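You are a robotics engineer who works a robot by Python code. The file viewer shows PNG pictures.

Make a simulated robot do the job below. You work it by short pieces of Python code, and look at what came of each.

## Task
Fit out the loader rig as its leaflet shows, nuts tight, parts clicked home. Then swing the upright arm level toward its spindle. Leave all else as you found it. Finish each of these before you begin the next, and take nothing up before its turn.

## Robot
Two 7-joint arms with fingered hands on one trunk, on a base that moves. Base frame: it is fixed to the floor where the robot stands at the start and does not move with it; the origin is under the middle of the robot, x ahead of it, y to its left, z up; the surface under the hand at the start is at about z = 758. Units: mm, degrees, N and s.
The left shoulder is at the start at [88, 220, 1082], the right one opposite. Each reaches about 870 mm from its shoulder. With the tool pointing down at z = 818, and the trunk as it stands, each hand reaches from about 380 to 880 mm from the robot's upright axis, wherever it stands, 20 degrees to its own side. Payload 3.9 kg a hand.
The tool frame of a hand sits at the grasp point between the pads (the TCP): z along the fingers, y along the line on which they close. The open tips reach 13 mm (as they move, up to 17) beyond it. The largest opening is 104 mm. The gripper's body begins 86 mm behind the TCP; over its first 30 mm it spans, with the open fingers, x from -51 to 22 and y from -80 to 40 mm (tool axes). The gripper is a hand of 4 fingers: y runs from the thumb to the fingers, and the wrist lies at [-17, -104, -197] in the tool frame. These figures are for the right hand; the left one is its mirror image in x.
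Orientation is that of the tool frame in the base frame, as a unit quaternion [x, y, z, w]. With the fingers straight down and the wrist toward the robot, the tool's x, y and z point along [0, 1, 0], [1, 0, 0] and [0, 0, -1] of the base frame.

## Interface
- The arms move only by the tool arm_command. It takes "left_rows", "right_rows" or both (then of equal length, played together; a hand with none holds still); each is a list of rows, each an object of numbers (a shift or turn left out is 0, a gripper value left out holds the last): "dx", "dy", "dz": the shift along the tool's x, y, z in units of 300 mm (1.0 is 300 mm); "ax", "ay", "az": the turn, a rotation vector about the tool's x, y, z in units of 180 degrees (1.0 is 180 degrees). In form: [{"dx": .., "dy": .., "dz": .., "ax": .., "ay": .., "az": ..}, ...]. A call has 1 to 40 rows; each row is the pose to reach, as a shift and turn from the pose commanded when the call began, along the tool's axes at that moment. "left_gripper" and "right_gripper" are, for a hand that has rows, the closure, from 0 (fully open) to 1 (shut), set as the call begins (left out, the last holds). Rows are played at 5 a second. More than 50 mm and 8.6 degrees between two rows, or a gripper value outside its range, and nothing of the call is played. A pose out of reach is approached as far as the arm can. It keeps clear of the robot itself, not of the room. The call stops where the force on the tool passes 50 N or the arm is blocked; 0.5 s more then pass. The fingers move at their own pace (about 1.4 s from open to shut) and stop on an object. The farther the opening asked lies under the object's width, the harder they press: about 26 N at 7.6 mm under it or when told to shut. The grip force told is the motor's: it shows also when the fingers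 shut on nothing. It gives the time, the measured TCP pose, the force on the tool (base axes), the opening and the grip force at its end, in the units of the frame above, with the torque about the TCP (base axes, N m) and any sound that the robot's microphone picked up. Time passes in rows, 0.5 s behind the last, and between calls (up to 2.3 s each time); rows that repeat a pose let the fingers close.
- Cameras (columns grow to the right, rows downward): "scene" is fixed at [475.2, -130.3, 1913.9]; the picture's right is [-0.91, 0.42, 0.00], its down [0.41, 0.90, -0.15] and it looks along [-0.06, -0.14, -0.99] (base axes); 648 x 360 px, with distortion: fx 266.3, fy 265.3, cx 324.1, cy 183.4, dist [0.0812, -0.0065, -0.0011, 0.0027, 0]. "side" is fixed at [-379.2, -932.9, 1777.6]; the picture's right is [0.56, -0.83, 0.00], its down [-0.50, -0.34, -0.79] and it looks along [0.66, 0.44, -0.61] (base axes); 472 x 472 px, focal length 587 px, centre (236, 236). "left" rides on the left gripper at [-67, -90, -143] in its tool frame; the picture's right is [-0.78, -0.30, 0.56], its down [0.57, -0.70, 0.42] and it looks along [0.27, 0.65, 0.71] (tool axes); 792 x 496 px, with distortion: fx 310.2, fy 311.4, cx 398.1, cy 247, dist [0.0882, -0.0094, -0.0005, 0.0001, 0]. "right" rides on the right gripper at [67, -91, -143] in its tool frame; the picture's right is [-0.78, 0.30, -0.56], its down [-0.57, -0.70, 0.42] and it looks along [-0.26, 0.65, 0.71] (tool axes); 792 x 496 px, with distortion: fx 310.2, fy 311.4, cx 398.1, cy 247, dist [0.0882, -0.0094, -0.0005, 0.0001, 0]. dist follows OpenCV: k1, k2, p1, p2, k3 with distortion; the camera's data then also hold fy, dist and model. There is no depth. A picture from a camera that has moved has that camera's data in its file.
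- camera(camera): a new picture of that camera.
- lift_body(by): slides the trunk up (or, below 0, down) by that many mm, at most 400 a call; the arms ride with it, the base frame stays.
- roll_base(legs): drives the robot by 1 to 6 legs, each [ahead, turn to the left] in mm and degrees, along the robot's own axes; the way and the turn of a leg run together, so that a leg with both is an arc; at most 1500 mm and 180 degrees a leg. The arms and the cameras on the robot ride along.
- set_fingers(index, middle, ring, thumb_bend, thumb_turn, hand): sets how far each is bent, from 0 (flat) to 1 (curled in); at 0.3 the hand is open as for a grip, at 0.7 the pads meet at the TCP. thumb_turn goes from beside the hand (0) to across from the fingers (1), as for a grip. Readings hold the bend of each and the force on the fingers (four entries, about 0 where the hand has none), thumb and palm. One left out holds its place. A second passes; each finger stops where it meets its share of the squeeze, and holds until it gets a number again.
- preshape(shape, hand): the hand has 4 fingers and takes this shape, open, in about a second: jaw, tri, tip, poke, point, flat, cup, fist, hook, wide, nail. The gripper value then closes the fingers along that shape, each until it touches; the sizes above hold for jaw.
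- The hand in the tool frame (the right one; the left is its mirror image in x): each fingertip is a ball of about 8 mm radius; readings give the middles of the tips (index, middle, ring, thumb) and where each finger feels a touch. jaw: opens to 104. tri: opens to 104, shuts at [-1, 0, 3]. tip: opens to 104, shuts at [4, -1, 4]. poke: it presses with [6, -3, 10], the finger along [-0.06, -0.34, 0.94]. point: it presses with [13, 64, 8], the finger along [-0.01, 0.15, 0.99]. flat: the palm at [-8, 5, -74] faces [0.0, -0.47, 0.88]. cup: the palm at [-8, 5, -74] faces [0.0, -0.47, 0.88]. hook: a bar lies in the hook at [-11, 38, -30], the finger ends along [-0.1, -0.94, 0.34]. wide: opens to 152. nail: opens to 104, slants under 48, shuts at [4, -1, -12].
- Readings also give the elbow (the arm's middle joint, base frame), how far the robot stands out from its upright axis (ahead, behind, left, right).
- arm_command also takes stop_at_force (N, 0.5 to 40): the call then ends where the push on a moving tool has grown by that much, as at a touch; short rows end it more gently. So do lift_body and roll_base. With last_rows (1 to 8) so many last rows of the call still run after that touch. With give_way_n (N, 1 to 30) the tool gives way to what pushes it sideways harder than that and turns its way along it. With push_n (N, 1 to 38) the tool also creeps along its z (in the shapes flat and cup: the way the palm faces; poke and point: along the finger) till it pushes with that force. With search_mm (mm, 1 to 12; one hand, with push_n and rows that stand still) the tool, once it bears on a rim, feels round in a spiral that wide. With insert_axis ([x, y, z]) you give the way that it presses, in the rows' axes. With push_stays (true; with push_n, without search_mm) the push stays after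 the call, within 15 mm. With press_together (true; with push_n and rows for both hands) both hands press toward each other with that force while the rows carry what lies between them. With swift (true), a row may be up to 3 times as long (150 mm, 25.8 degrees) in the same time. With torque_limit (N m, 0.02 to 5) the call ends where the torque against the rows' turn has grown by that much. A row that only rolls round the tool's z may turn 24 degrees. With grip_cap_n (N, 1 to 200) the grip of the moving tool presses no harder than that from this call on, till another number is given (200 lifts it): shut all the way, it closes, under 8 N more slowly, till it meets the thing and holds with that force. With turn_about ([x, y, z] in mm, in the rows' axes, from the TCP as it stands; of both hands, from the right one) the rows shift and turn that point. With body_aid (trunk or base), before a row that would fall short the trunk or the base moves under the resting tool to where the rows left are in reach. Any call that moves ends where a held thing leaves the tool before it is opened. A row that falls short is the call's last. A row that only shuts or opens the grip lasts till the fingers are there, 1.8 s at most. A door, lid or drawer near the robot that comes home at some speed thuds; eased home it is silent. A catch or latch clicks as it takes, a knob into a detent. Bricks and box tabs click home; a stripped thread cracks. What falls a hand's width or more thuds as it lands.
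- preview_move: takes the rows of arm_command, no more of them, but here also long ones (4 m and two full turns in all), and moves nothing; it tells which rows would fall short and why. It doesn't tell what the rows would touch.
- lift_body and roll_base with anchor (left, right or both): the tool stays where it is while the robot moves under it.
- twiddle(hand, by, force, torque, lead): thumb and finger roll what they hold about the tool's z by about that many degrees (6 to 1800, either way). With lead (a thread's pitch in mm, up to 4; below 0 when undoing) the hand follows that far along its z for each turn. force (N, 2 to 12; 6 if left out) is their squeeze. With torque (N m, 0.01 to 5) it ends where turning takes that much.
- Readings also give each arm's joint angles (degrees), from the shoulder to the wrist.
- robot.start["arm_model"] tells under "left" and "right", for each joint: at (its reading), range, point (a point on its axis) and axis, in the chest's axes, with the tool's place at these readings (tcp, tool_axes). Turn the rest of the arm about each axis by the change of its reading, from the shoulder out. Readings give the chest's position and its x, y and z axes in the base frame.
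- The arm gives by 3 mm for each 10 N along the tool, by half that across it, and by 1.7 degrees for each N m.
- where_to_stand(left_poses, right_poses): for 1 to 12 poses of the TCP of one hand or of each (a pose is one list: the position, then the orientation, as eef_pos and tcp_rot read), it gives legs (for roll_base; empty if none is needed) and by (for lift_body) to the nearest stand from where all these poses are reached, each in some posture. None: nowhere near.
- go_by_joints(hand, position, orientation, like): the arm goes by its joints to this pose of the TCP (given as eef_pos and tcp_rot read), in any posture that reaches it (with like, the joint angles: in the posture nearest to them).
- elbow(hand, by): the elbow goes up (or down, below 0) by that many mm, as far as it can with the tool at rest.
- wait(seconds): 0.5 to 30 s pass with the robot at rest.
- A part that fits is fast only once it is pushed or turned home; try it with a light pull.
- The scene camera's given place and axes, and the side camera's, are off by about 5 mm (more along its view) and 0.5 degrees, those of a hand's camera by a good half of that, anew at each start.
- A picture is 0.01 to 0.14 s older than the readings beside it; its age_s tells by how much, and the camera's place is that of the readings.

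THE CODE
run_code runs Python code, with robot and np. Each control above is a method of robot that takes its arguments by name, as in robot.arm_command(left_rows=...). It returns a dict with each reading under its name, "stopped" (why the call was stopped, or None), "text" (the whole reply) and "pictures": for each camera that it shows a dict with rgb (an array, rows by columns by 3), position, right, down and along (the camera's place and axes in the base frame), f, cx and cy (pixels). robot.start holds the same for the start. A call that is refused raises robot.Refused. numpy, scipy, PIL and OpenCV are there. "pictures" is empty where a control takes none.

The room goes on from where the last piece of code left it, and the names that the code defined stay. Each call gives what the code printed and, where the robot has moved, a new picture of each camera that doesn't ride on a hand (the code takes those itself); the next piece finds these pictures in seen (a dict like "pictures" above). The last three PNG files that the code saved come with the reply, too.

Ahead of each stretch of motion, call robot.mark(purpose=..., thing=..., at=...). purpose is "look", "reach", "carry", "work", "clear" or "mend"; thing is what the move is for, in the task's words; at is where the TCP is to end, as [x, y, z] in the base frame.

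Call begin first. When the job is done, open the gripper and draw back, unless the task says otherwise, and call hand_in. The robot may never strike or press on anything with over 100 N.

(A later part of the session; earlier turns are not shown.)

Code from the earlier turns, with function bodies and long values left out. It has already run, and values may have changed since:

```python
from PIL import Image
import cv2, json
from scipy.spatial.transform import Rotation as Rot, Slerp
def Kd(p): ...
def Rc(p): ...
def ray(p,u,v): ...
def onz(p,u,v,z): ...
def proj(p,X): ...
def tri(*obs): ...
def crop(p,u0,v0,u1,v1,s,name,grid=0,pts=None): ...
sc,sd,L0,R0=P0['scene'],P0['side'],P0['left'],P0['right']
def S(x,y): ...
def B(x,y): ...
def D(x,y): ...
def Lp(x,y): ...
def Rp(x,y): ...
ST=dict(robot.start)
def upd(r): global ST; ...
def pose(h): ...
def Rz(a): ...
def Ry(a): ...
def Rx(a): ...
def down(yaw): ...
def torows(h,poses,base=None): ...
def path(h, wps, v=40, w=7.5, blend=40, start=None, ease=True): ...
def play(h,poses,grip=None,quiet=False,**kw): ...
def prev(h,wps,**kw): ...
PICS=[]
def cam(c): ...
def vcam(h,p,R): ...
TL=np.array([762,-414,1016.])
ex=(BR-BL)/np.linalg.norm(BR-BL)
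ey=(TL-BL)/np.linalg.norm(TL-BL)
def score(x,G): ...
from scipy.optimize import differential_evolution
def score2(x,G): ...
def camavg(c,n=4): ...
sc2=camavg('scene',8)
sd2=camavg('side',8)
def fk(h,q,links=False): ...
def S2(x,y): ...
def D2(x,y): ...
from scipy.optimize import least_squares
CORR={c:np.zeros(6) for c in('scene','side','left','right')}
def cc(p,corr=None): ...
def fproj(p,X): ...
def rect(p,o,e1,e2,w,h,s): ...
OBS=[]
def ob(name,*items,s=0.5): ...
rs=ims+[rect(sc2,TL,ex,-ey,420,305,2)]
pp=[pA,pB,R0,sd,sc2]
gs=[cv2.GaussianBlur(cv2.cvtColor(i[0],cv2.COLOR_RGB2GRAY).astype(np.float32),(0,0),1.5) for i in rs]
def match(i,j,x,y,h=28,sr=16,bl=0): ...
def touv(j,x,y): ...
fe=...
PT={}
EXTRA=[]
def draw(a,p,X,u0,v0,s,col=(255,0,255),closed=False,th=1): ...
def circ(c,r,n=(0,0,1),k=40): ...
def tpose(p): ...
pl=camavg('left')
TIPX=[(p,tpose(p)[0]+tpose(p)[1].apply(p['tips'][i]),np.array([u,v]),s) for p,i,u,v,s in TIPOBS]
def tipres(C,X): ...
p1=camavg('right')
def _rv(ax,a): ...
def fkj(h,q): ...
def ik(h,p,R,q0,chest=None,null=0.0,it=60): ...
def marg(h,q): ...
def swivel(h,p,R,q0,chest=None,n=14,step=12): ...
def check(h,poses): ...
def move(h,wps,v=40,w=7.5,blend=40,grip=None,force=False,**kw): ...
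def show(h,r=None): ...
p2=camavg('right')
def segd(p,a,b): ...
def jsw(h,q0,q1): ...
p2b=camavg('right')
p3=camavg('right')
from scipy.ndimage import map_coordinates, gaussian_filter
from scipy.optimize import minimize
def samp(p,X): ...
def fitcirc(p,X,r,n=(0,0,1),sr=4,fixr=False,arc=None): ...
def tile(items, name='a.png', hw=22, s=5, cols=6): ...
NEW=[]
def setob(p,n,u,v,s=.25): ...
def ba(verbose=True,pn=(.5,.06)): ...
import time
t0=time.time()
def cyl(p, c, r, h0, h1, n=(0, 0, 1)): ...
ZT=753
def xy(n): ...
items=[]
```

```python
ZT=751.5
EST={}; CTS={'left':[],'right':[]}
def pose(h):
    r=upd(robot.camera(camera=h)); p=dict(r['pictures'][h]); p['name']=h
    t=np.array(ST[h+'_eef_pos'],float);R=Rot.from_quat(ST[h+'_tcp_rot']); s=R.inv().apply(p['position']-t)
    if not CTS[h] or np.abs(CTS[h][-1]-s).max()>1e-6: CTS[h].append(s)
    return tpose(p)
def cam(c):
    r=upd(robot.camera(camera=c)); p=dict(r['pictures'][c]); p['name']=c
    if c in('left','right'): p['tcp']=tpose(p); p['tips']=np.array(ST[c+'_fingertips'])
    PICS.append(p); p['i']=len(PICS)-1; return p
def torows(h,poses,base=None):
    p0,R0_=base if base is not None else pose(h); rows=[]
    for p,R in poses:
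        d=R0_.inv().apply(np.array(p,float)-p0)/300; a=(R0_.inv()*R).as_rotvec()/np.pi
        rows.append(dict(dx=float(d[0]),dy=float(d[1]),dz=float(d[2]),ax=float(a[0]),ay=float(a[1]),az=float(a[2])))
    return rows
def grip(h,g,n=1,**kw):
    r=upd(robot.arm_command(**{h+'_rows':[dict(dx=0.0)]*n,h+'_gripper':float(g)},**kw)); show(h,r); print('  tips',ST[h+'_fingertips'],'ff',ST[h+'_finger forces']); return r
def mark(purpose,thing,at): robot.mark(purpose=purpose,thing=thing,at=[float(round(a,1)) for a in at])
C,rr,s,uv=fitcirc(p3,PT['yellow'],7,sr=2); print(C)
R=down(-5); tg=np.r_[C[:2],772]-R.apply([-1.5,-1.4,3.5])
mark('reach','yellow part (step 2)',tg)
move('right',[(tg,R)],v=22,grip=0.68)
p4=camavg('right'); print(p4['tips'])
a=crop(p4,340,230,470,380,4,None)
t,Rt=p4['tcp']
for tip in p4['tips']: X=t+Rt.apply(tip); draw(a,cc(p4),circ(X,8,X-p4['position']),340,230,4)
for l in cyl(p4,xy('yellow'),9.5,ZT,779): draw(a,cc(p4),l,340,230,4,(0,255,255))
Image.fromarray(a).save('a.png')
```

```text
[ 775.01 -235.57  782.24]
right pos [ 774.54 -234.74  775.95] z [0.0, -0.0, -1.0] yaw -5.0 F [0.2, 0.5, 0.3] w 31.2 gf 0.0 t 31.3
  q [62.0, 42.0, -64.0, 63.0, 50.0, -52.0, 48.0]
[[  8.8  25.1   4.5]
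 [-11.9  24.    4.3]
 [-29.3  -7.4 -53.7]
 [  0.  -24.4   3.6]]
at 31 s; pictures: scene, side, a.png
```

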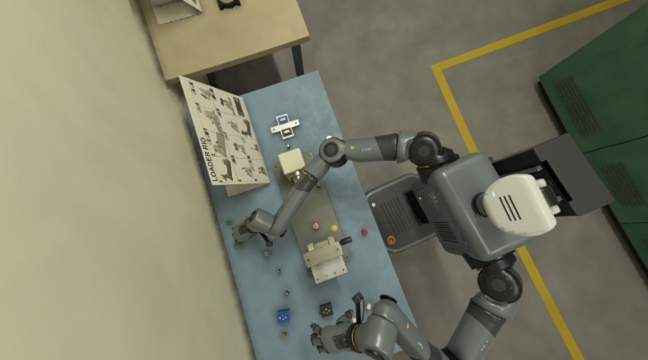

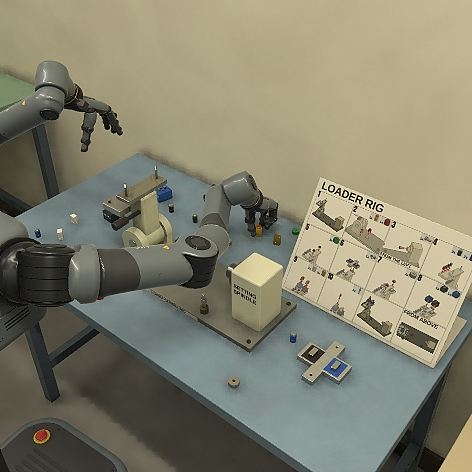

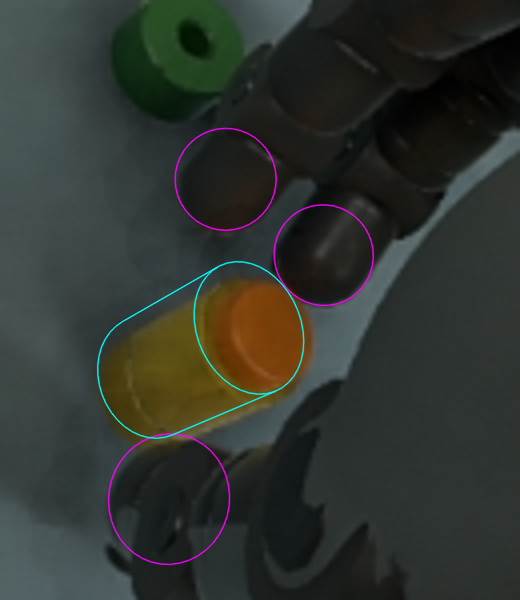

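```python
grip('right',1.0)
p5=camavg('right')
a=crop(p5,340,230,470,380,4,None)
t,Rt=p5['tcp']
C,rr,s,uv=fitcirc(p5,np.r_[C[:2],782.2],7,sr=4,fixr=True); print(C,Rt.inv().apply(C-t))
for tip in p5['tips']: X=t+Rt.apply(tip); draw(a,cc(p5),circ(X,8,X-p5['position']),340,230,4)
for l in cyl(p5,np.r_[C[:2],0],9.5,ZT,779)+[circ(C,7)]: draw(a,cc(p5),l,340,230,4,(0,255,255))
Image.fromarray(a).save('a.png')
print({k:v for k,v in ST.items() if k.startswith('right')})
```

```text
right pos [ 776.04 -234.48  776.14] z [0.002, -0.0, -1.0] yaw -5.1 F [0.4, 1.1, 0.8] w 7.8 gf 18.3 t 32.6
  tips [[7.7, 10.2, 4.3], [-11.3, 8.6, 4.2], [-29.3, -7.4, -53.7], [0.1, -17.3, 3.5]] ff [3.8, 1.9, 0.1, 0.1, 5.8, 0.0]
[ 774.01 -236.52  782.2 ] [-2.21 -1.82 -6.06]
{'right_eef_pos': [775.9, -234.7, 776.5], 'right_tcp_rot': [0.738, 0.675, 0.001, 0.0], 'right_force': [0.4, 1.1, 0.8], 'right_moment': [0.04, -0.02, 0.0], 'right_gripper_width': 7.8, 'right_grip_force': 18.3, 'right_shape': 'tri', 'right_bend': [0.68, 0.68, 0.95, 0.64, 1.0], 'right_finger forces': [3.8, 1.9, 0.1, 0.1, 5.8, 0.0], 'right_fingertips': [[7.7, 10.2, 4.3], [-11.3, 8.6, 4.2], [-29.3, -7.4, -53.7], [0.1, -17.3, 3.5]], 'right_joint angles': [62.1, 41.7, -64.1, 62.7, 49.5, -52.2, 47.6], 'right_elbow': [340.1, -345.8, 1008.5], "right joints allow a turn about the tool's z of": [50.0, -40.0], 'right hand out of reach, approached as far as the arm can': 'row 14 (row 14: joint 1, 2 at its end (1 is at the shoulder); short by 6.0 mm and 0.0 degrees)', 'right_mean force': [-0.09, 0.14, 0.13], 'right_touch': [[4.7, 5.3, 4.0], [-7.4, 4.9, 3.8], None, [-1.1, -11.4, 2.6]]}
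at 33 s; pictures: scene, side, a.png
```

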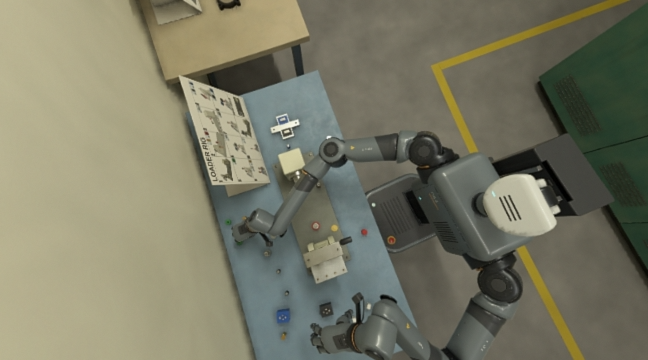

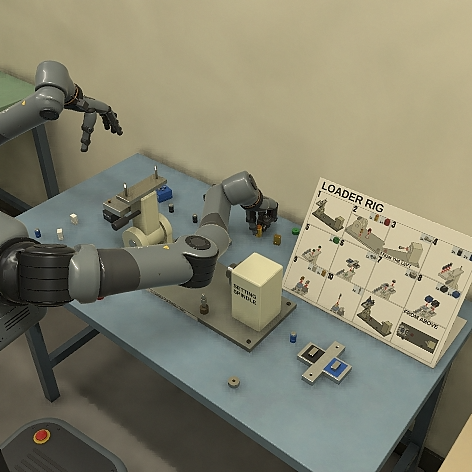

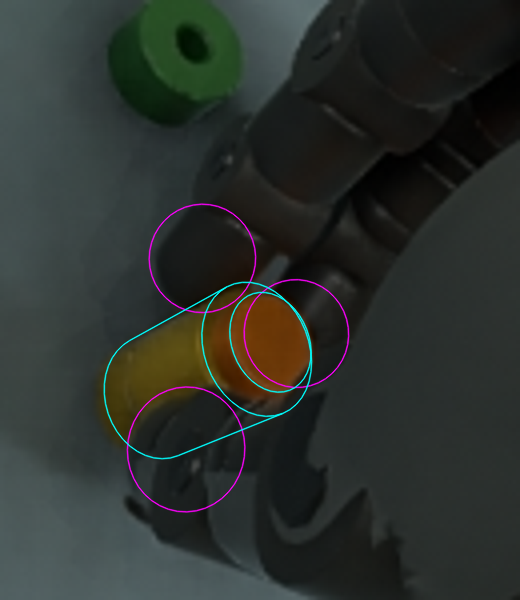

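```python
def upd(r):
    if 'right_eef_pos' in r: ST.clear()
    for k,v in r.items():
        if k!='pictures': ST[k]=v
    return r
mark('carry','yellow part (step 2)',[438,-118,818])
r=upd(robot.lift_body(by=120)); show('right',r); print(ST['right_finger forces'],ST.get('right_touch'))
R=down(-5)
move('right',[((560,-200,880),R),((445,-190,860),R),((438,-118,818),R)],v=45,blend=60)
print(ST['right_finger forces'],ST.get('right_touch'))
p6=camavg('right'); crop(p6,0,0,792,496,2,'a.png')
```

```text
right pos [ 777.61 -233.45  894.8 ] z [0.002, 0.001, -1.0] yaw -5.1 F [-0.7, 0.9, -0.3] w 5.9 gf 18.7 t 34.6
[11.6, 7.7, 0.0, 0.1, 17.8, 0.1] [[3.8, 6.8, 4.4], [-6.8, 5.7, 3.6], None, [-0.3, -9.3, 2.6]]
right pos [ 435.86 -118.49  818.72] z [0.002, -0.001, -1.0] yaw -5.0 F [-0.6, 0.6, -0.2] w 5.0 gf 25.2 t 37.3
  q [28.0, 58.0, -72.0, 131.0, 4.0, -79.0, 91.0]
[15.6, 13.1, 0.0, 0.0, 24.9, 0.1] [[5.1, 7.6, 4.2], [-8.0, 7.2, 4.6], None, [-0.6, -9.3, 3.2]]
at 37 s; pictures: scene, side, a.png
```

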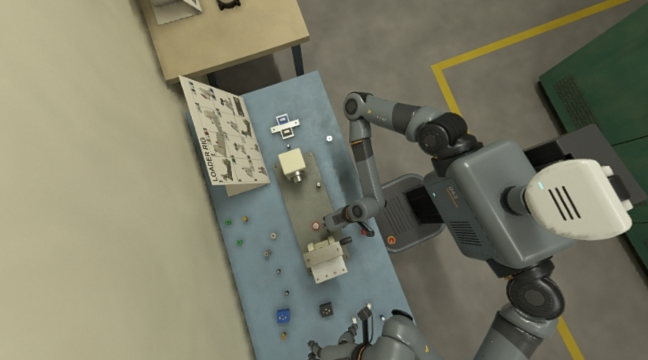

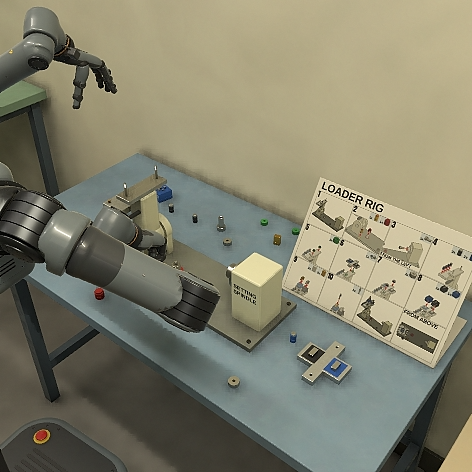

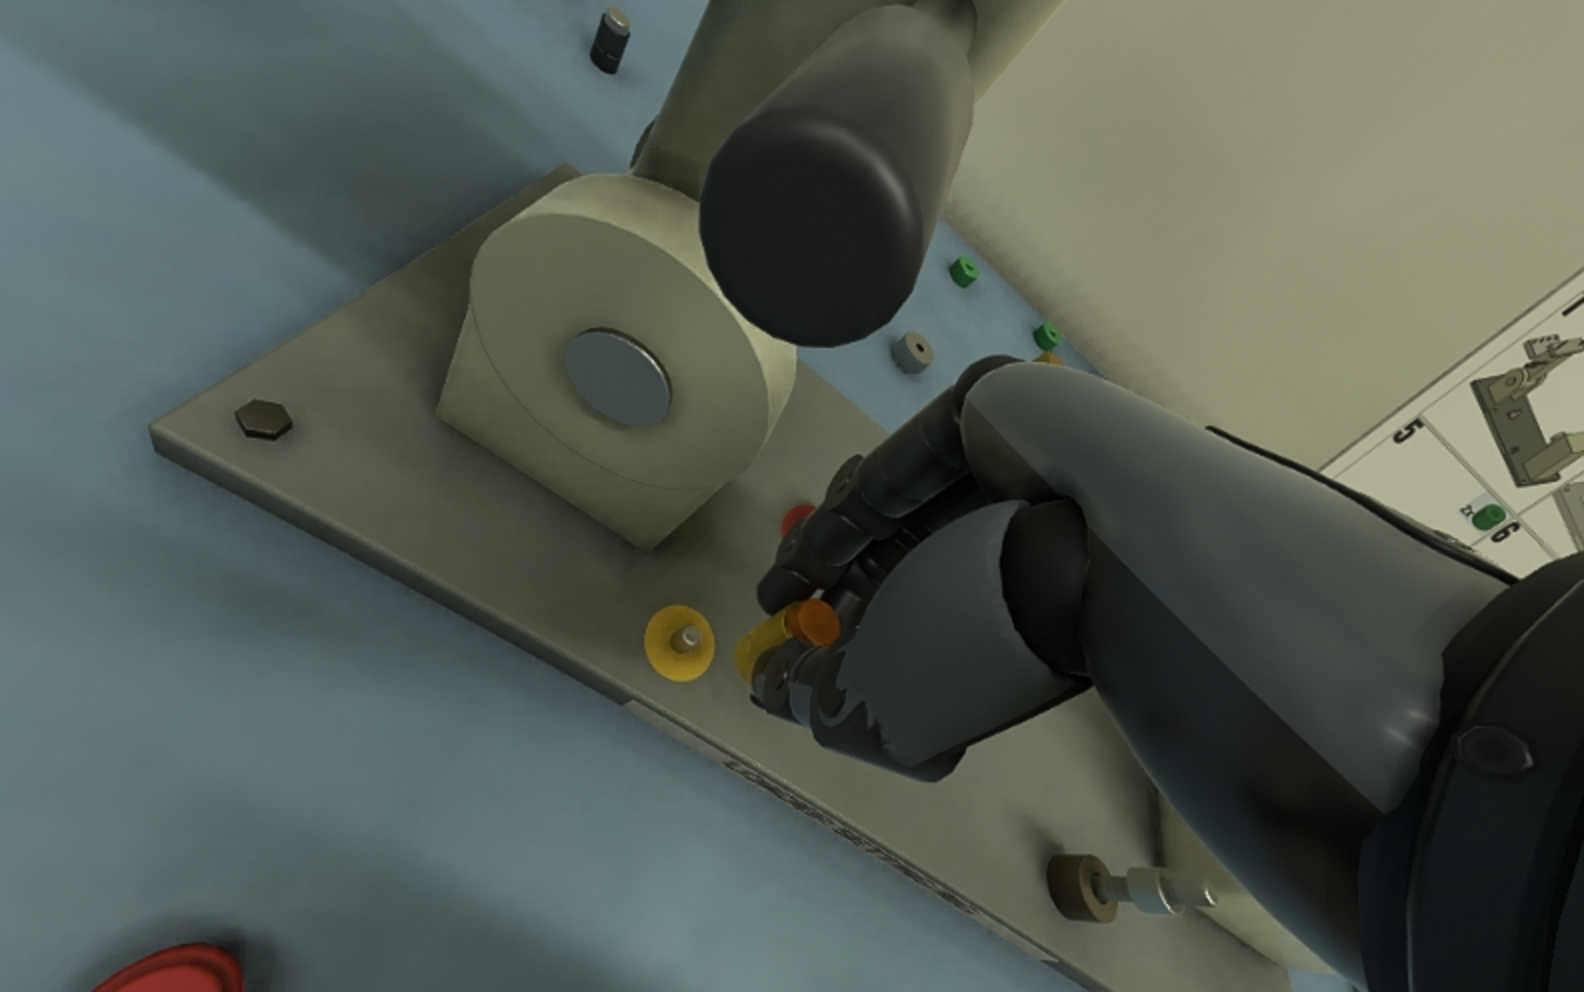

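```python
def tc(*o): return tri(*[(cc(p),u,v) for p,u,v in o])
def H2(p,x,y): return (p,x/2-.5,y/2-.5)
C1,r1,s,uv1=fitcirc(p6,[440,-102,762],15,sr=5); C2,r2,s,uv2=fitcirc(R0,[440,-102,762],15,sr=5)
pad,e=tc((p6,*uv1),(R0,*uv2)); print('pad',pad,e,r1,r2)
setob(p6,'ypad',*uv1);setob(R0,'ypad',*uv2)
for n in('green1','green2','nut2'):
    C,rr,s,uv=fitcirc(p6,PT[n],3,sr=4,fixr=True); print(n,C-PT[n],s); setob(p6,n,*uv,.4)
print('pin top',tc(H2(p6,690,635),Rp(113,878)))
print('pivot',tc(H2(p6,617,377),D2(565,421)))
print('handle end',tc(H2(p6,812,232),D2(472,337),S2(818,624)))
print('ear corner',onz(cc(p6),652/2,549/2,762),onz(cc(p6),436/2,412/2,762))
print('shaft top',tc(H2(p6,1208,893),S2(621,297),D(609,886)))
t,Rt=p6['tcp']; print(t)
Ct,rr,s,uv=fitcirc(p6,t+Rt.apply([-1,0,-6.1]),7,sr=4,fixr=True); print('top in tool',Rt.inv().apply(Ct-t))
a=crop(p6,315,270,435,360,9,None); a=np.clip(a.astype(float)**0.75*5.5,0,255).astype(np.uint8)
for l in cyl(p6,Ct,9.5,-30.7,-3.2)+[circ(Ct,7)]+cyl(p6,pad,3.5,0,8)+[circ(pad,15)]: draw(a,cc(p6),l,315,270,9,(0,255,255))
Image.fromarray(a).save('a.png'); print(p6['tips'])
```

```text
pad [ 440.23 -102.92  766.37] [1.3, 1.3] 13.26 13.209999999999999
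green1 [-2.38 -0.29  0.  ] 16.589462280273438
green2 [-4.   0.6  0. ] 15.326362609863281
nut2 [-2.62  0.14  0.  ] 26.1419620513916
pin top (array([ 440.06, -102.67,  774.28]), [0.9, 0.9])
pivot (array([465.18, -40.42, 835.15]), [1.0, 1.0])
handle end (array([406.72, -47.28, 930.59]), [1.0, 0.7, 1.1])
ear corner [467.74 -82.71 762.  ] [473.96  -1.39 762.  ]
shaft top (array([ 424.66, -296.4 ,  820.82]), [1.7, 2.1, 1.3])
[ 435.86 -118.49  818.72]
top in tool [-2.39  1.33 -6.09]
[[  7.9  10.    5.7]
 [-11.    9.7   3.6]
 [-29.6  -3.9 -65.4]
 [ -0.9 -13.7   2.8]]
at 37 s; pictures: a.png
```

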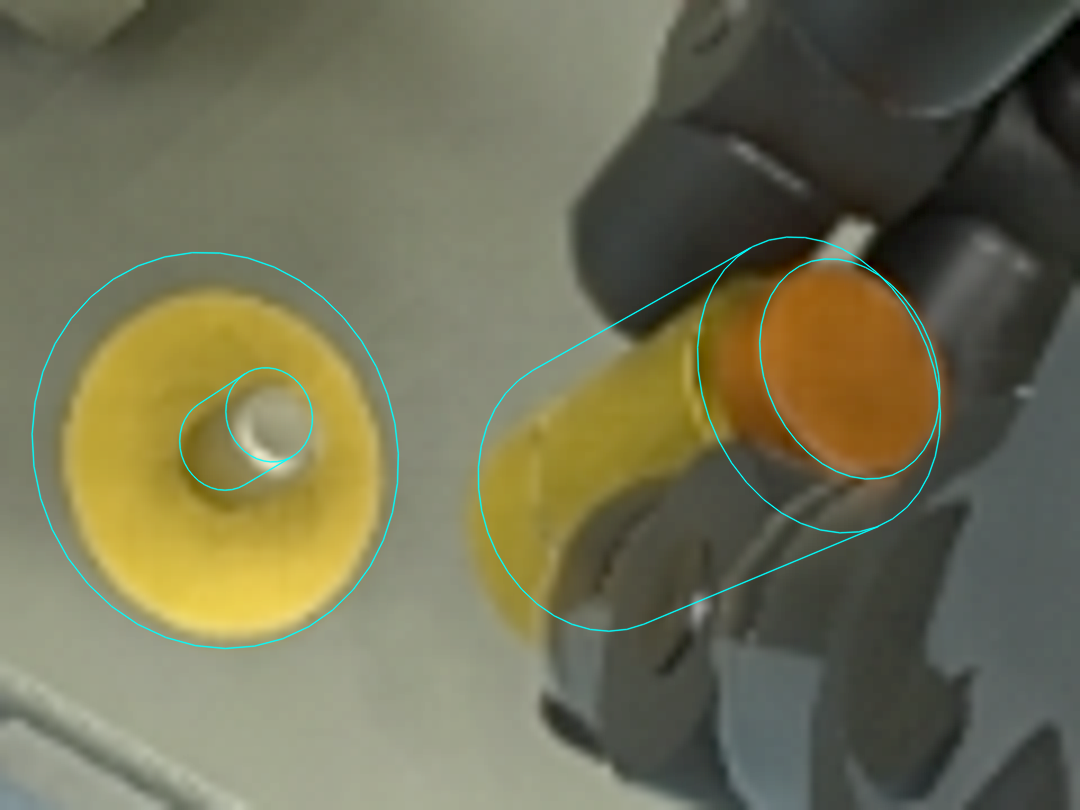

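```python
def dens(ls,step=1.0):
    A=[];T=[]
    for l in ls:
        l=np.array(l,float)
        for a,b in zip(l[:-1],l[1:]):
            k=max(1,int(round(np.linalg.norm(b-a)/step))); s=((np.arange(k)+.5)/k)[:,None]
            A.append(a+(b-a)*s);T.append(np.repeat([(b-a)/(np.linalg.norm(b-a)+1e-9)],k,0))
    return np.vstack(A),np.vstack(T)
def escore(p,q,ls,d=0.9,step=1.5):
    A,T=dens(ls,step); uv=fproj(q,A); t=fproj(q,A+T*.2)-uv; w=np.linalg.norm(t,axis=1); n=np.stack([-t[:,1],t[:,0]],1)/(w[:,None]+1e-9)
    u=np.stack([uv+n*d,uv-n*d]).astype(np.float32); v=cv2.remap(p['f32'],u[...,0],u[...,1],cv2.INTER_CUBIC)
    g=np.minimum(np.linalg.norm(v[0]-v[1],axis=1),30)**.8
    return (g*w).sum()/w.sum()
def fitm(p,fn,x0,sr,prior=None,it=25):
    ps=p if isinstance(p,list) else [p]; x0=np.array(x0,float); sr=np.array(sr,float)
    for p in ps: samp(p,np.zeros((1,3))+[500,0,700])
    qs=[cc(p) for p in ps]
    def f(z,d):
        x=x0+z*sr; return -np.mean([escore(p,q,fn(x,p),d) for p,q in zip(ps,qs)])+(0 if prior is None else ((z*np.array(prior))**2).sum())
    o=differential_evolution(lambda z:f(z,1.2),[(-1,1)]*len(x0),seed=0,maxiter=it,popsize=8,tol=1e-3,polish=False)
    o=minimize(lambda z:f(z,0.8),o.x,method='Nelder-Mead',options=dict(xatol=.005,fatol=.002,maxiter=300,initial_simplex=np.vstack([o.x,o.x+.08*np.eye(len(x0))])))
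    return x0+o.x*sr,-o.fun
def over(p,ls,X,hw=45,s=7,name='a.png',gain=5.3):
    q=cc(p);u,v=np.round(fproj(q,X)[0]).astype(int); im=np.pad(p['rgb'],((400,400),(400,400),(0,0)))
    hw,hv=(hw,hw) if np.isscalar(hw) else hw
    a=crop(im,u-hw+400,v-hv+400,u+hw+400,v+hv+400,s,None); a=np.clip(a.astype(float)**0.75*gain,0,255).astype(np.uint8)
    for l in ls: draw(a,q,l,u-hw,v-hv,s,(0,255,255))
    if name: Image.fromarray(a).save(name)
    return a
def heldcyl(p,x,segs):
    # x: tool xyz of reference point, tilt (deg) toward tool x,y ; segs: (r,h0,h1) measured along -tool z
    t,Rt=p['tcp']; n=Rt.apply([-np.tan(np.radians(x[3])),-np.tan(np.radians(x[4])),-1]); c=t+Rt.apply(x[:3]); ls=[]
    for r,h0,h1 in segs: ls+=cyl(p,c,r,h0,h1,n)
    return ls
YS=[(9.5,-30.7,-3.7),(7.2,-3.7,0)]
x,s=fitm(p6,lambda x,p:heldcyl(p,x,YS),[-2,0,-6.1,0,0],[3,3,1.5,10,10],prior=[0,0,1,0,0]); print(x,s)
over(p6,heldcyl(p6,x,YS),p6['tcp'][0]+[0,0,-10],hw=35)
bot=x[:3]+30.7*np.array([np.sin(np.radians(x[3])),np.sin(np.radians(x[4])),1]); print('bottom',bot)
b=onz(cc(p6),155/2-.5,450/2-.5,ZT); o,w=ray(cc(p6),151/2-.5,428/2-.5); k=(b-o)[:2]@w[:2]/(w[:2]@w[:2]); print(b,o+k*w)
```

```text
[-2.01  1.65 -5.98 -3.23 -7.71] 11.275467623791513
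bottom [-3.74 -2.47 24.72]
[430.72  41.43 751.5 ] [430.98  41.17 762.74]
at 37 s; pictures: a.png
```

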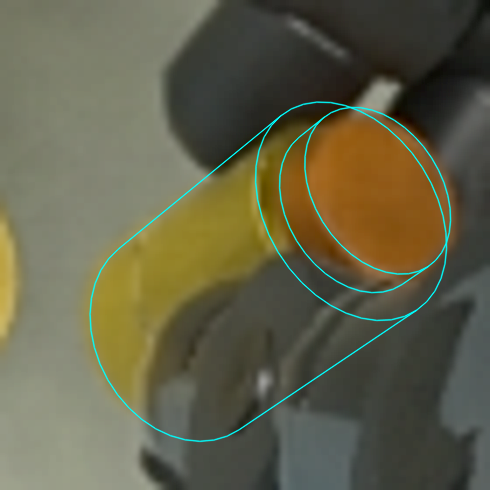

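```python
def alignR(R,a,w=(0,0,-1)):
    a=R.apply(np.array(a,float)/np.linalg.norm(a)); w=np.array(w,float)/np.linalg.norm(w); c=np.cross(a,w); s=np.linalg.norm(c)
    return R if s<1e-9 else Rot.from_rotvec(c/s*np.arctan2(s,a@w))*R
def axis(x): a=np.array([np.tan(np.radians(x[3])),np.tan(np.radians(x[4])),1]); return a/np.linalg.norm(a)
pad,_,_,_=fitcirc(p6,[440,-102,764],13.2,sr=4,fixr=True); print(pad)
R=alignR(down(-5),axis([0,0,0,-2.5,-6.5])); tg=pad+[0,0,14]-R.apply(bot)
mark('carry','yellow part (step 2)',tg)
move('right',[(tg,R)],v=15,w=4)
p7=camavg('right'); t,Rt=p7['tcp']
x,s=fitm(p7,lambda x,p:heldcyl(p,x,YS),x*[1,1,0,1,1]+[0,0,-6.1,0,0],[2,2,1.5,5,5],prior=[0,0,1,0,0]); bot=x[:3]+30.7*axis(x); print(x,s,'bottom',t+Rt.apply(bot),Rt.apply(axis(x)))
pad,_,s,_=fitcirc(p7,pad,13.2,sr=3,fixr=True); print(pad,s)
over(p7,heldcyl(p7,x,YS)+[circ(pad,13.2)]+cyl(p7,pad,3.5,0,8),t+[0,0,-15],hw=45)
```

```text
[ 440.4  -104.58  764.  ]
right pos [ 440.02 -101.16  802.6 ] z [0.113, 0.036, -0.993] yaw -5.3 F [-1.1, -1.0, 0.0] w 5.0 gf 25.8 t 38.4
  q [26.0, 55.0, -76.0, 127.0, -8.0, -75.0, 97.0]
[-2.01  1.61 -5.99 -2.98 -7.68] 10.742535879390307 bottom [ 440.01 -103.63  777.94] [-0.02 -0.   -1.  ]
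[ 439.9  -103.82  764.  ] 9.412287712097168
at 38 s; pictures: scene, side, a.png
```

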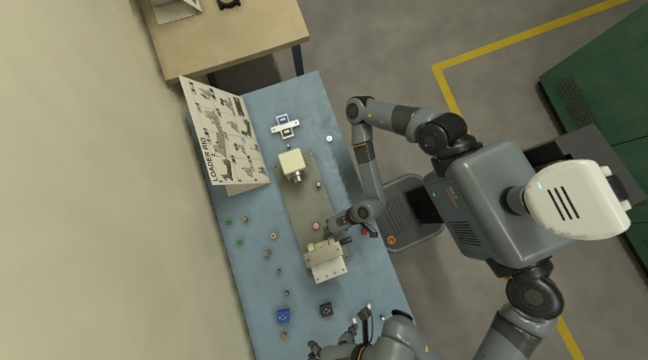

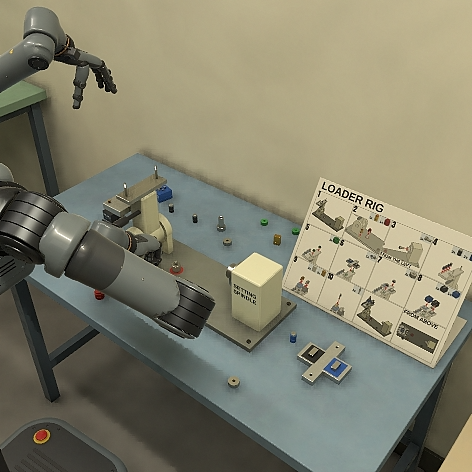

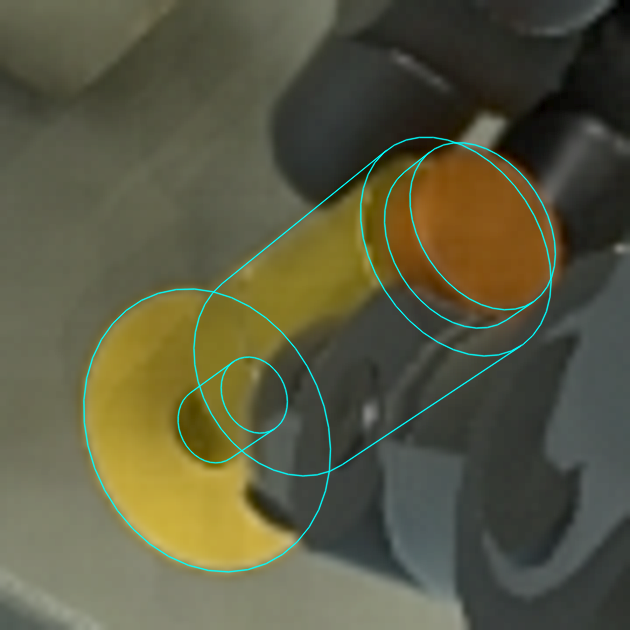

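```python
def press(h,n=18,search=3,w=(0,0,-1),rows=5,**kw):
    t,R=pose(h); ax=R.inv().apply(np.array(w,float))
    if search: kw['search_mm']=search
    r=upd(robot.arm_command(**{h+'_rows':[dict(dx=0.0)]*rows},push_n=n,insert_axis=[float(a) for a in ax],**kw))
    show(h,r); print('  moved',pose(h)[0]-t,'ff',ST[h+'_finger forces'],'meanF',ST.get(h+'_mean force')); return r
mark('work','yellow part (step 2)',[440,-101,788])
r=press('right',18,3)
p8=camavg('right'); t,Rt=p8['tcp']
x,s=fitm(p8,lambda x,p:heldcyl(p,x,YS),x,[2,2,4,5,5],prior=[0,0,.5,0,0]); bot=x[:3]+30.7*axis(x); print(x,s,'bottom',t+Rt.apply(bot),Rt.apply(axis(x)))
over(p8,[circ(pad,13.2)]+cyl(p8,pad,9.5,0,27)+cyl(p8,pad,7.2,27,30.7),t+[0,0,-10],hw=40)
```

```text
right pos [ 440.91 -101.24  790.48] z [0.101, 0.033, -0.994] yaw -5.1 F [-2.3, 0.3, 3.6] w 5.1 gf 26.3 t 41.0
  > the right tool went since the first touch: [0.4, 0.0, -1.0]
  > heard: snap
  > stopped in row 5 (right hand): it sank and bears again, or is held from two sides; the commanded pose is now the measured one
  moved [  0.89  -0.08 -12.12] ff [16.8, 14.7, 0.0, 0.0, 28.0, 0.1] meanF [-0.74, -0.2, 5.16]
[-1.76  1.85 -6.51 -3.13 -8.67] 10.581120352036384 bottom [ 440.27 -103.6   766.41] [-0.05 -0.01 -1.  ]
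at 41 s; pictures: scene, side, a.png
```

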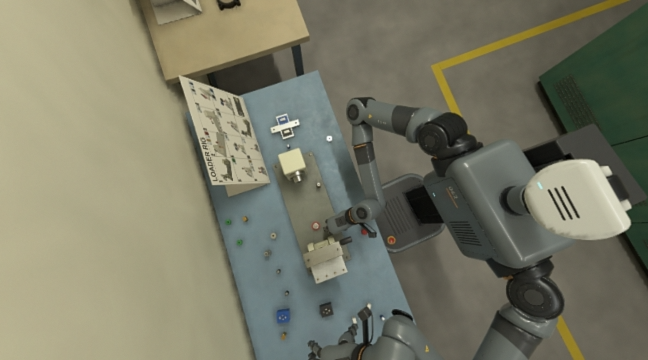

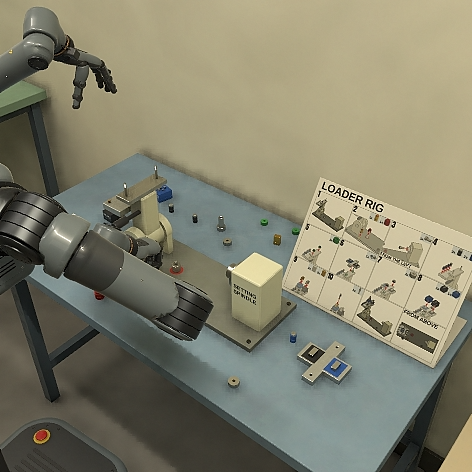

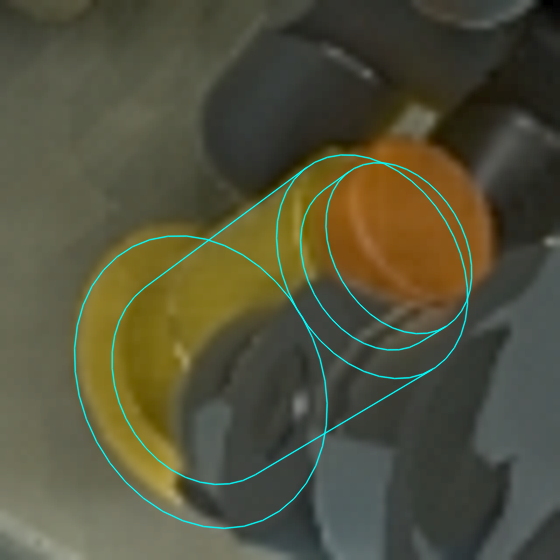

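```python
def pull(h,d=2.5,w=(0,0,1)):
    t,R=pose(h); w=np.array(w,float)
    r=play(h,[(t+w*d*k,R) for k in(.5,1,1,1)],quiet=True); show(h,r); F=np.array(ST.get(h+'_mean force',ST[h+'_force']))
    print('  pull: moved %.1f of %.1f, force %.1f'%((pose(h)[0]-t)@w,d,-F@w),F); return -F@w
mark('work','yellow part (step 2), light pull',pose('right')[0]+[0,0,1])
pull('right',2.5)
```

```text
right pos [ 441.53 -101.36  791.87] z [0.097, 0.033, -0.995] yaw -5.0 F [-2.5, 1.2, -1.2] w 5.0 gf 25.8 t 41.8
  pull: moved 1.4 of 2.5, force 1.3 [-2.51  1.53 -1.27]
at 42 s; pictures: scene, side
```

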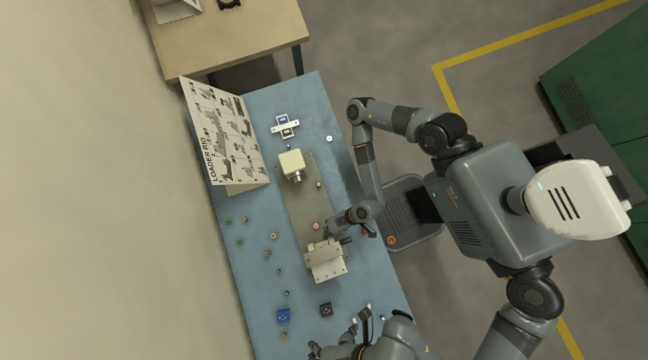

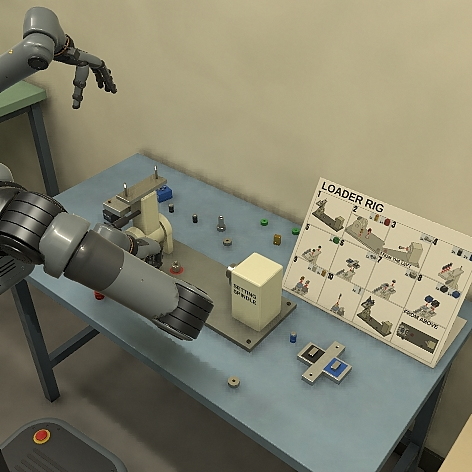

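```python
pull('right',1.8)
np.set_printoptions(precision=1)
print('red',tc(S2(896,581),(sd2,99.5,291.5)),onz(cc(sc2),*S2(896,581)[1:],772),'edge',onz(cc(p6),190/2,943/2,768))
for yaw in(0,30,45,60,90):
  for n,p in[('red',(336,-37,770)),('redup',(336,-37,830)),('redpad',(510,-145,805))]:
    q,e,ps=ik('right',np.array(p,float),down(yaw),ST['right_joint angles'],null=1,it=100); print(yaw,n,np.round(q),round(e,1),ps[3],marg('right',q).min().round())
np.set_printoptions(precision=2)
a=crop(p1,0,0,10,10,1,None)
sd3=seen['side']; s1=[p for p in PICS if p['name']=='side']
```

```text
right pos [ 441.57 -101.43  792.16] z [0.095, 0.033, -0.995] yaw -5.0 F [-2.9, 1.7, -5.0] w 5.0 gf 26.6 t 42.7
  pull: moved 0.3 of 1.8, force 5.7 [-2.21  2.21 -5.7 ]
red (array([333.6, -36.5, 767.1]), [0.6, 0.6]) [333.7 -36.5 772. ] edge [343.1 -34.2 768. ]
0 red [ -9.  28. -63. 124. -29. -79.  66.] 0.0 [  34.5 -335.3  935. ] 20.0
0 redup [-16.  19. -59. 131. -33. -84.  52.] 0.0 [   1.3 -289.9  926. ] 13.0
0 redpad [ 26.  56. -62. 119.  11. -67.  76.] 0.0 [ 198.1 -438.1 1048.2] 25.0
30 red [  9.  50. -73. 131.  -9. -61.  58.] 0.0 [ 125.2 -424.2  997.9] 13.0
30 redup [ 10.  51. -68. 140.  -4. -70.  54.] 0.0 [ 128.2 -426.5 1000.9] 4.0
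30 redpad [ 34.  67. -69. 119.  27. -42.  50.] 0.0 [ 208.3 -464.  1104.7] 25.0
45 red [ 18.  57. -78. 132.   1. -51.  50.] 0.0 [ 160.  -444.3 1033.2] 12.0
45 redup [ 23.  61. -76. 142.   7. -58.  50.] 0.0 [ 174.2 -455.  1056.7] 2.0
45 redpad [ 41.  70. -74. 118.  44. -33.  28.] 0.0 [ 220.9 -466.2 1129.2] 26.0
60 red [ 28.  61. -83. 132.  13. -41.  36.] 0.0 [ 190.3 -452.7 1064.4] 12.0
60 redup [ 34.  67. -82. 141.  19. -46.  38.] 0.0 [ 204.2 -464.1 1099.9] 3.0
60 redpad [ 48.  70. -77. 115.  69. -30.  -2.] 0.0 [ 237.4 -461.8 1148.3] 29.0
90 red [ 44.  62. -88. 130.  53. -34.  -9.] 0.0 [ 241.3 -444.7 1105.7] 14.0
90 redup [ 46.  68. -82. 138.  59. -39.  -8.] 0.0 [ 238.8 -456.9 1133.7] 6.0
90 redpad [ 61.  63. -92.  84. -46.  43.  92.] 0.0 [ 282.4 -430.8 1161.4] 55.0
at 43 s; pictures: scene, side
```

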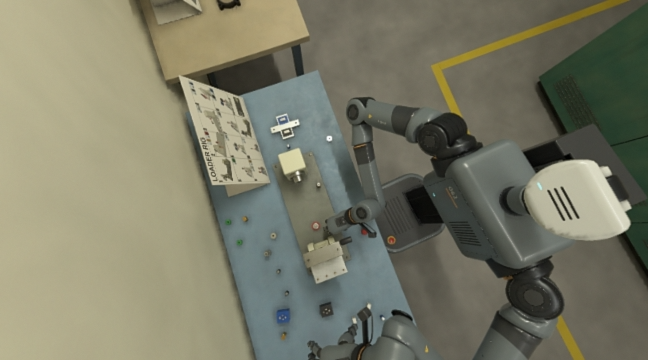

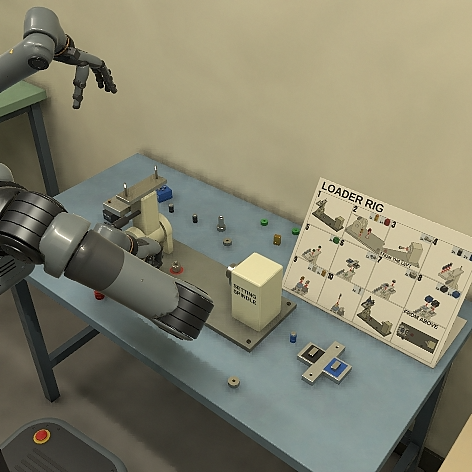

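```python
t,R=pose('right')
mark('clear','yellow part (step 2)',t+[0,-2,26])
grip('right',0.7)
mark('reach','red part (step 2)',[334,-37,805])
move('right',[(t+[0,-2,28],R),((360,-102,820),down(18)),((334,-37,805),down(30))],v=35,blend=18,grip=0.6)
p9=camavg('right')
C,rr,s,uv=fitcirc(p9,[334,-36.5,770],9,sr=5); print(C,rr)
crop(p9,0,0,792,496,1.6,'a.png')
```

```text
right pos [ 441.75 -101.57  791.97] z [0.095, 0.033, -0.995] yaw -5.0 F [-0.6, 0.6, 0.3] w 31.5 gf 0.1 t 44.5
  tips [[8.8, 24.2, 3.9], [-10.9, 23.8, 4.2], [-30.0, -6.4, -55.0], [0.2, -25.1, 3.4]] ff [0.1, 0.1, 0.0, 0.0, 0.0, 0.0]
right pos [333.94 -35.95 806.02] z [0.009, -0.004, -1.0] yaw 29.9 F [0.8, 0.0, -0.3] w 40.0 gf 0.0 t 46.5
  q [28.0, 57.0, -87.0, 137.0, -6.0, -66.0, 72.0]
[333.76 -36.79 770.  ] 9.495000000000001
at 47 s; pictures: scene, side, a.png
```

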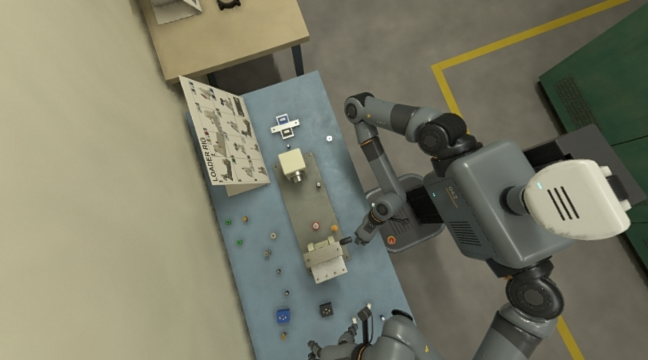

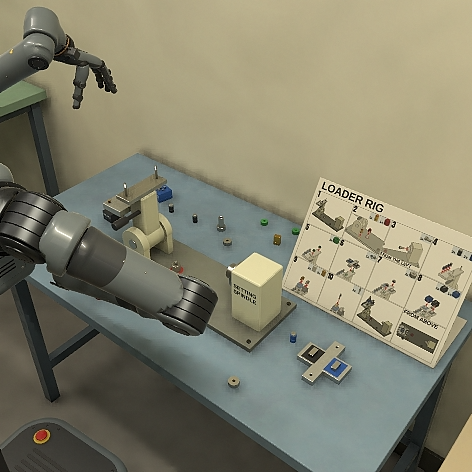

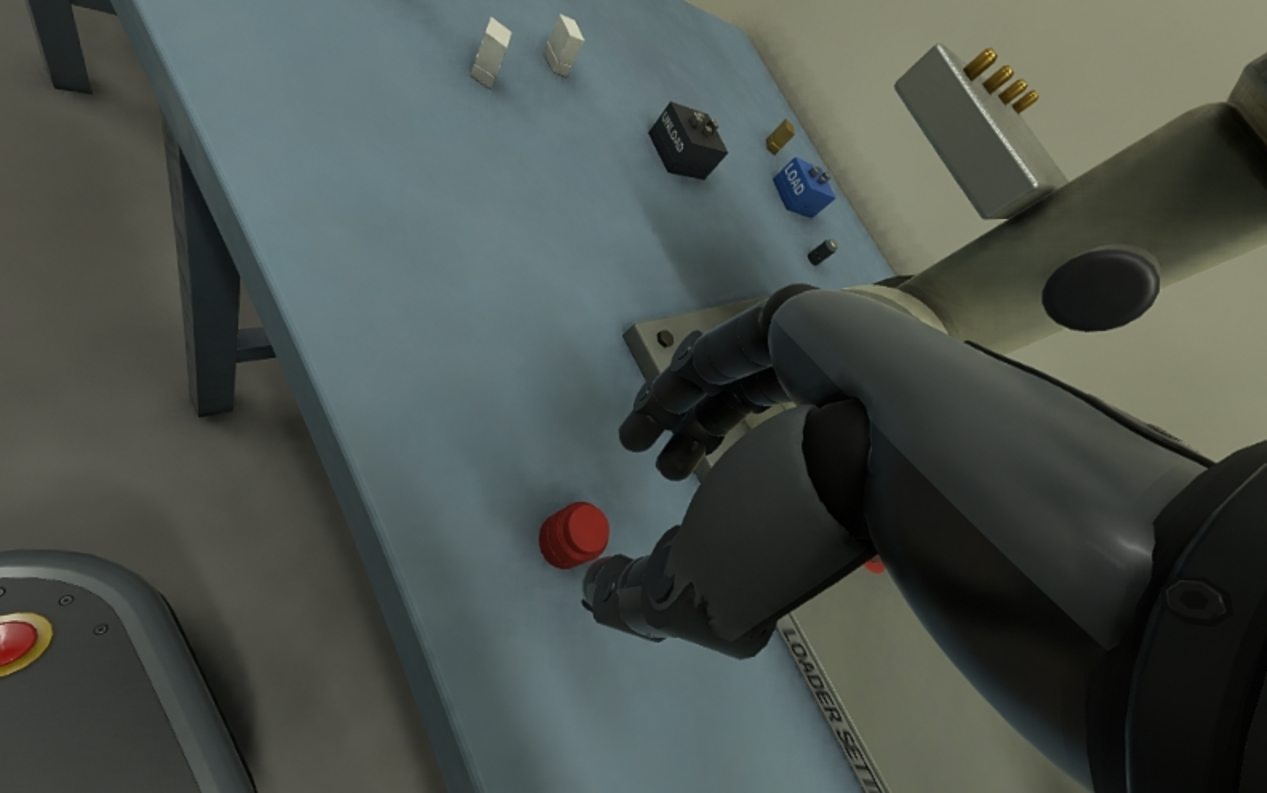

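```python
ZT=752
fn=lambda x,p: cyl(p,[x[0],x[1],ZT],x[2],0,x[3])+cyl(p,[x[0],x[1],ZT],x[4],x[3],x[5])
x,s=fitm(p9,fn,[334,-36.8,12,15,9.5,19],[3,3,1,3,1,3]); print(x,s); xr=x
over(p9,fn(x,p9),[334,-37,760],hw=32,s=8)
R=down(30); tg=np.r_[x[:2],ZT+11.5]-R.apply([-1.2,0,4])
mark('reach','red part (step 2)',tg)
move('right',[(tg,R)],v=20,grip=0.66)
print(ST['right_fingertips'])
```

```text
[332.   -36.43  11.96  15.46   9.14  20.84] 14.377649695616686
right pos [330.92 -33.53 767.31] z [-0.009, 0.005, -1.0] yaw 30.1 F [0.6, 0.6, -0.2] w 35.9 gf 0.1 t 47.7
  q [25.0, 55.0, -88.0, 131.0, -9.0, -61.0, 74.0]
[[9.3, 25.9, 3.6], [-10.6, 24.6, 3.9], [-30.4, -6.4, -53.2], [-0.1, -25.6, 2.4]]
at 48 s; pictures: scene, side, a.png
```

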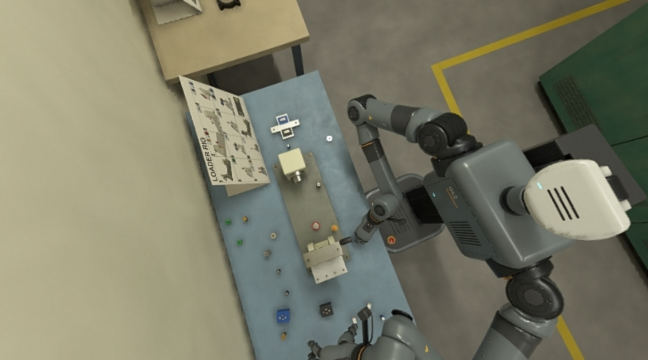

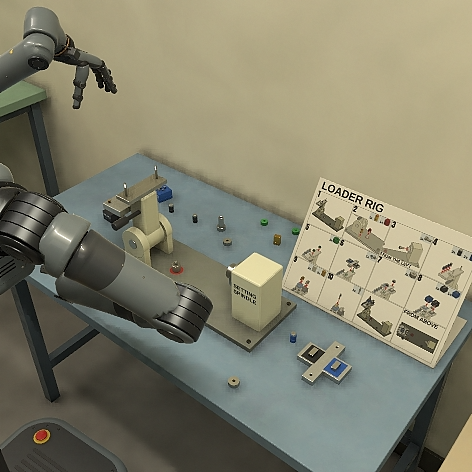

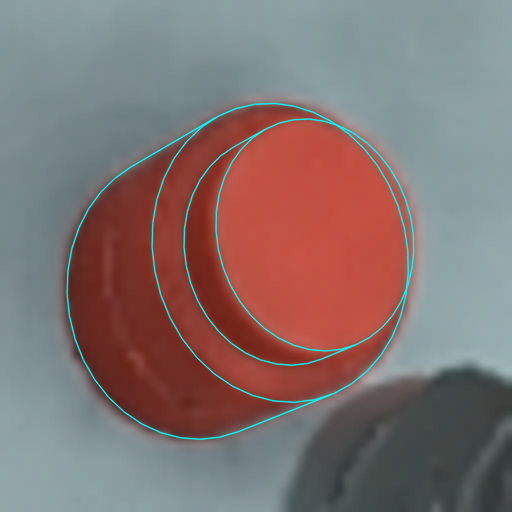

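```python
grip('right',1.0,grip_cap_n=15); print(ST.get('right_touch'))
t0,R0_=pose('right'); zb=t0[2]-ZT; print('bottom at',zb)
RS=[(12,0,15.5),(9.2,15.5,20.8)]
mark('carry','red part (step 2)',[510,-145,830])
move('right',[(t0+[0,-8,50],down(30)),((400,-140,835),down(25)),((508,-147,830),down(20))],v=35,blend=25)
print(ST['right_fingertips'],ST.get('right_touch'))
p10=camavg('right'); t,Rt=p10['tcp']
x,s=fitm(p10,lambda x,p:heldcyl(p,x,RS),[-1.5,0,zb,0,0],[3,3,1.5,10,10],prior=[0,0,1,0,0]); print(x,s)
rp=PT['redpin']
over(p10,heldcyl(p10,x,RS)+cyl(p10,rp,3.5,-8,0)+cyl(p10,rp,12,-30,-8),t+[0,0,-30],hw=55,s=7)
```

```text
right pos [331.07 -33.74 767.65] z [-0.009, 0.004, -1.0] yaw 30.0 F [0.9, -0.2, 0.0] w 17.7 gf 9.8 t 49.0
  tips [[8.4, 15.7, 4.1], [-11.7, 13.9, 3.4], [-30.4, -6.4, -53.2], [0.3, -19.0, 2.8]] ff [1.7, 2.8, 0.0, 0.1, 4.7, 0.0]
[[5.1, 9.7, 3.8], [-6.5, 9.2, 4.0], None, [0.0, -11.9, 2.7]]
bottom at 15.651142239893943
right pos [ 507.41 -148.78  832.46] z [0.003, -0.002, -1.0] yaw 19.9 F [0.4, -0.4, -0.2] w 15.6 gf 10.5 t 51.5
  q [42.0, 71.0, -76.0, 124.0, 23.0, -48.0, 67.0]
[[8.4, 15.7, 4.1], [-11.7, 13.9, 3.4], [-29.6, -3.9, -63.9], [0.0, -17.0, 2.9]] [[5.1, 10.9, 3.8], [-8.0, 9.9, 3.2], None, [0.0, -10.7, 2.7]]
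[-1.08  0.23 15.67  0.12  1.29] 10.556911855204568
at 52 s; pictures: scene, side, a.png
```

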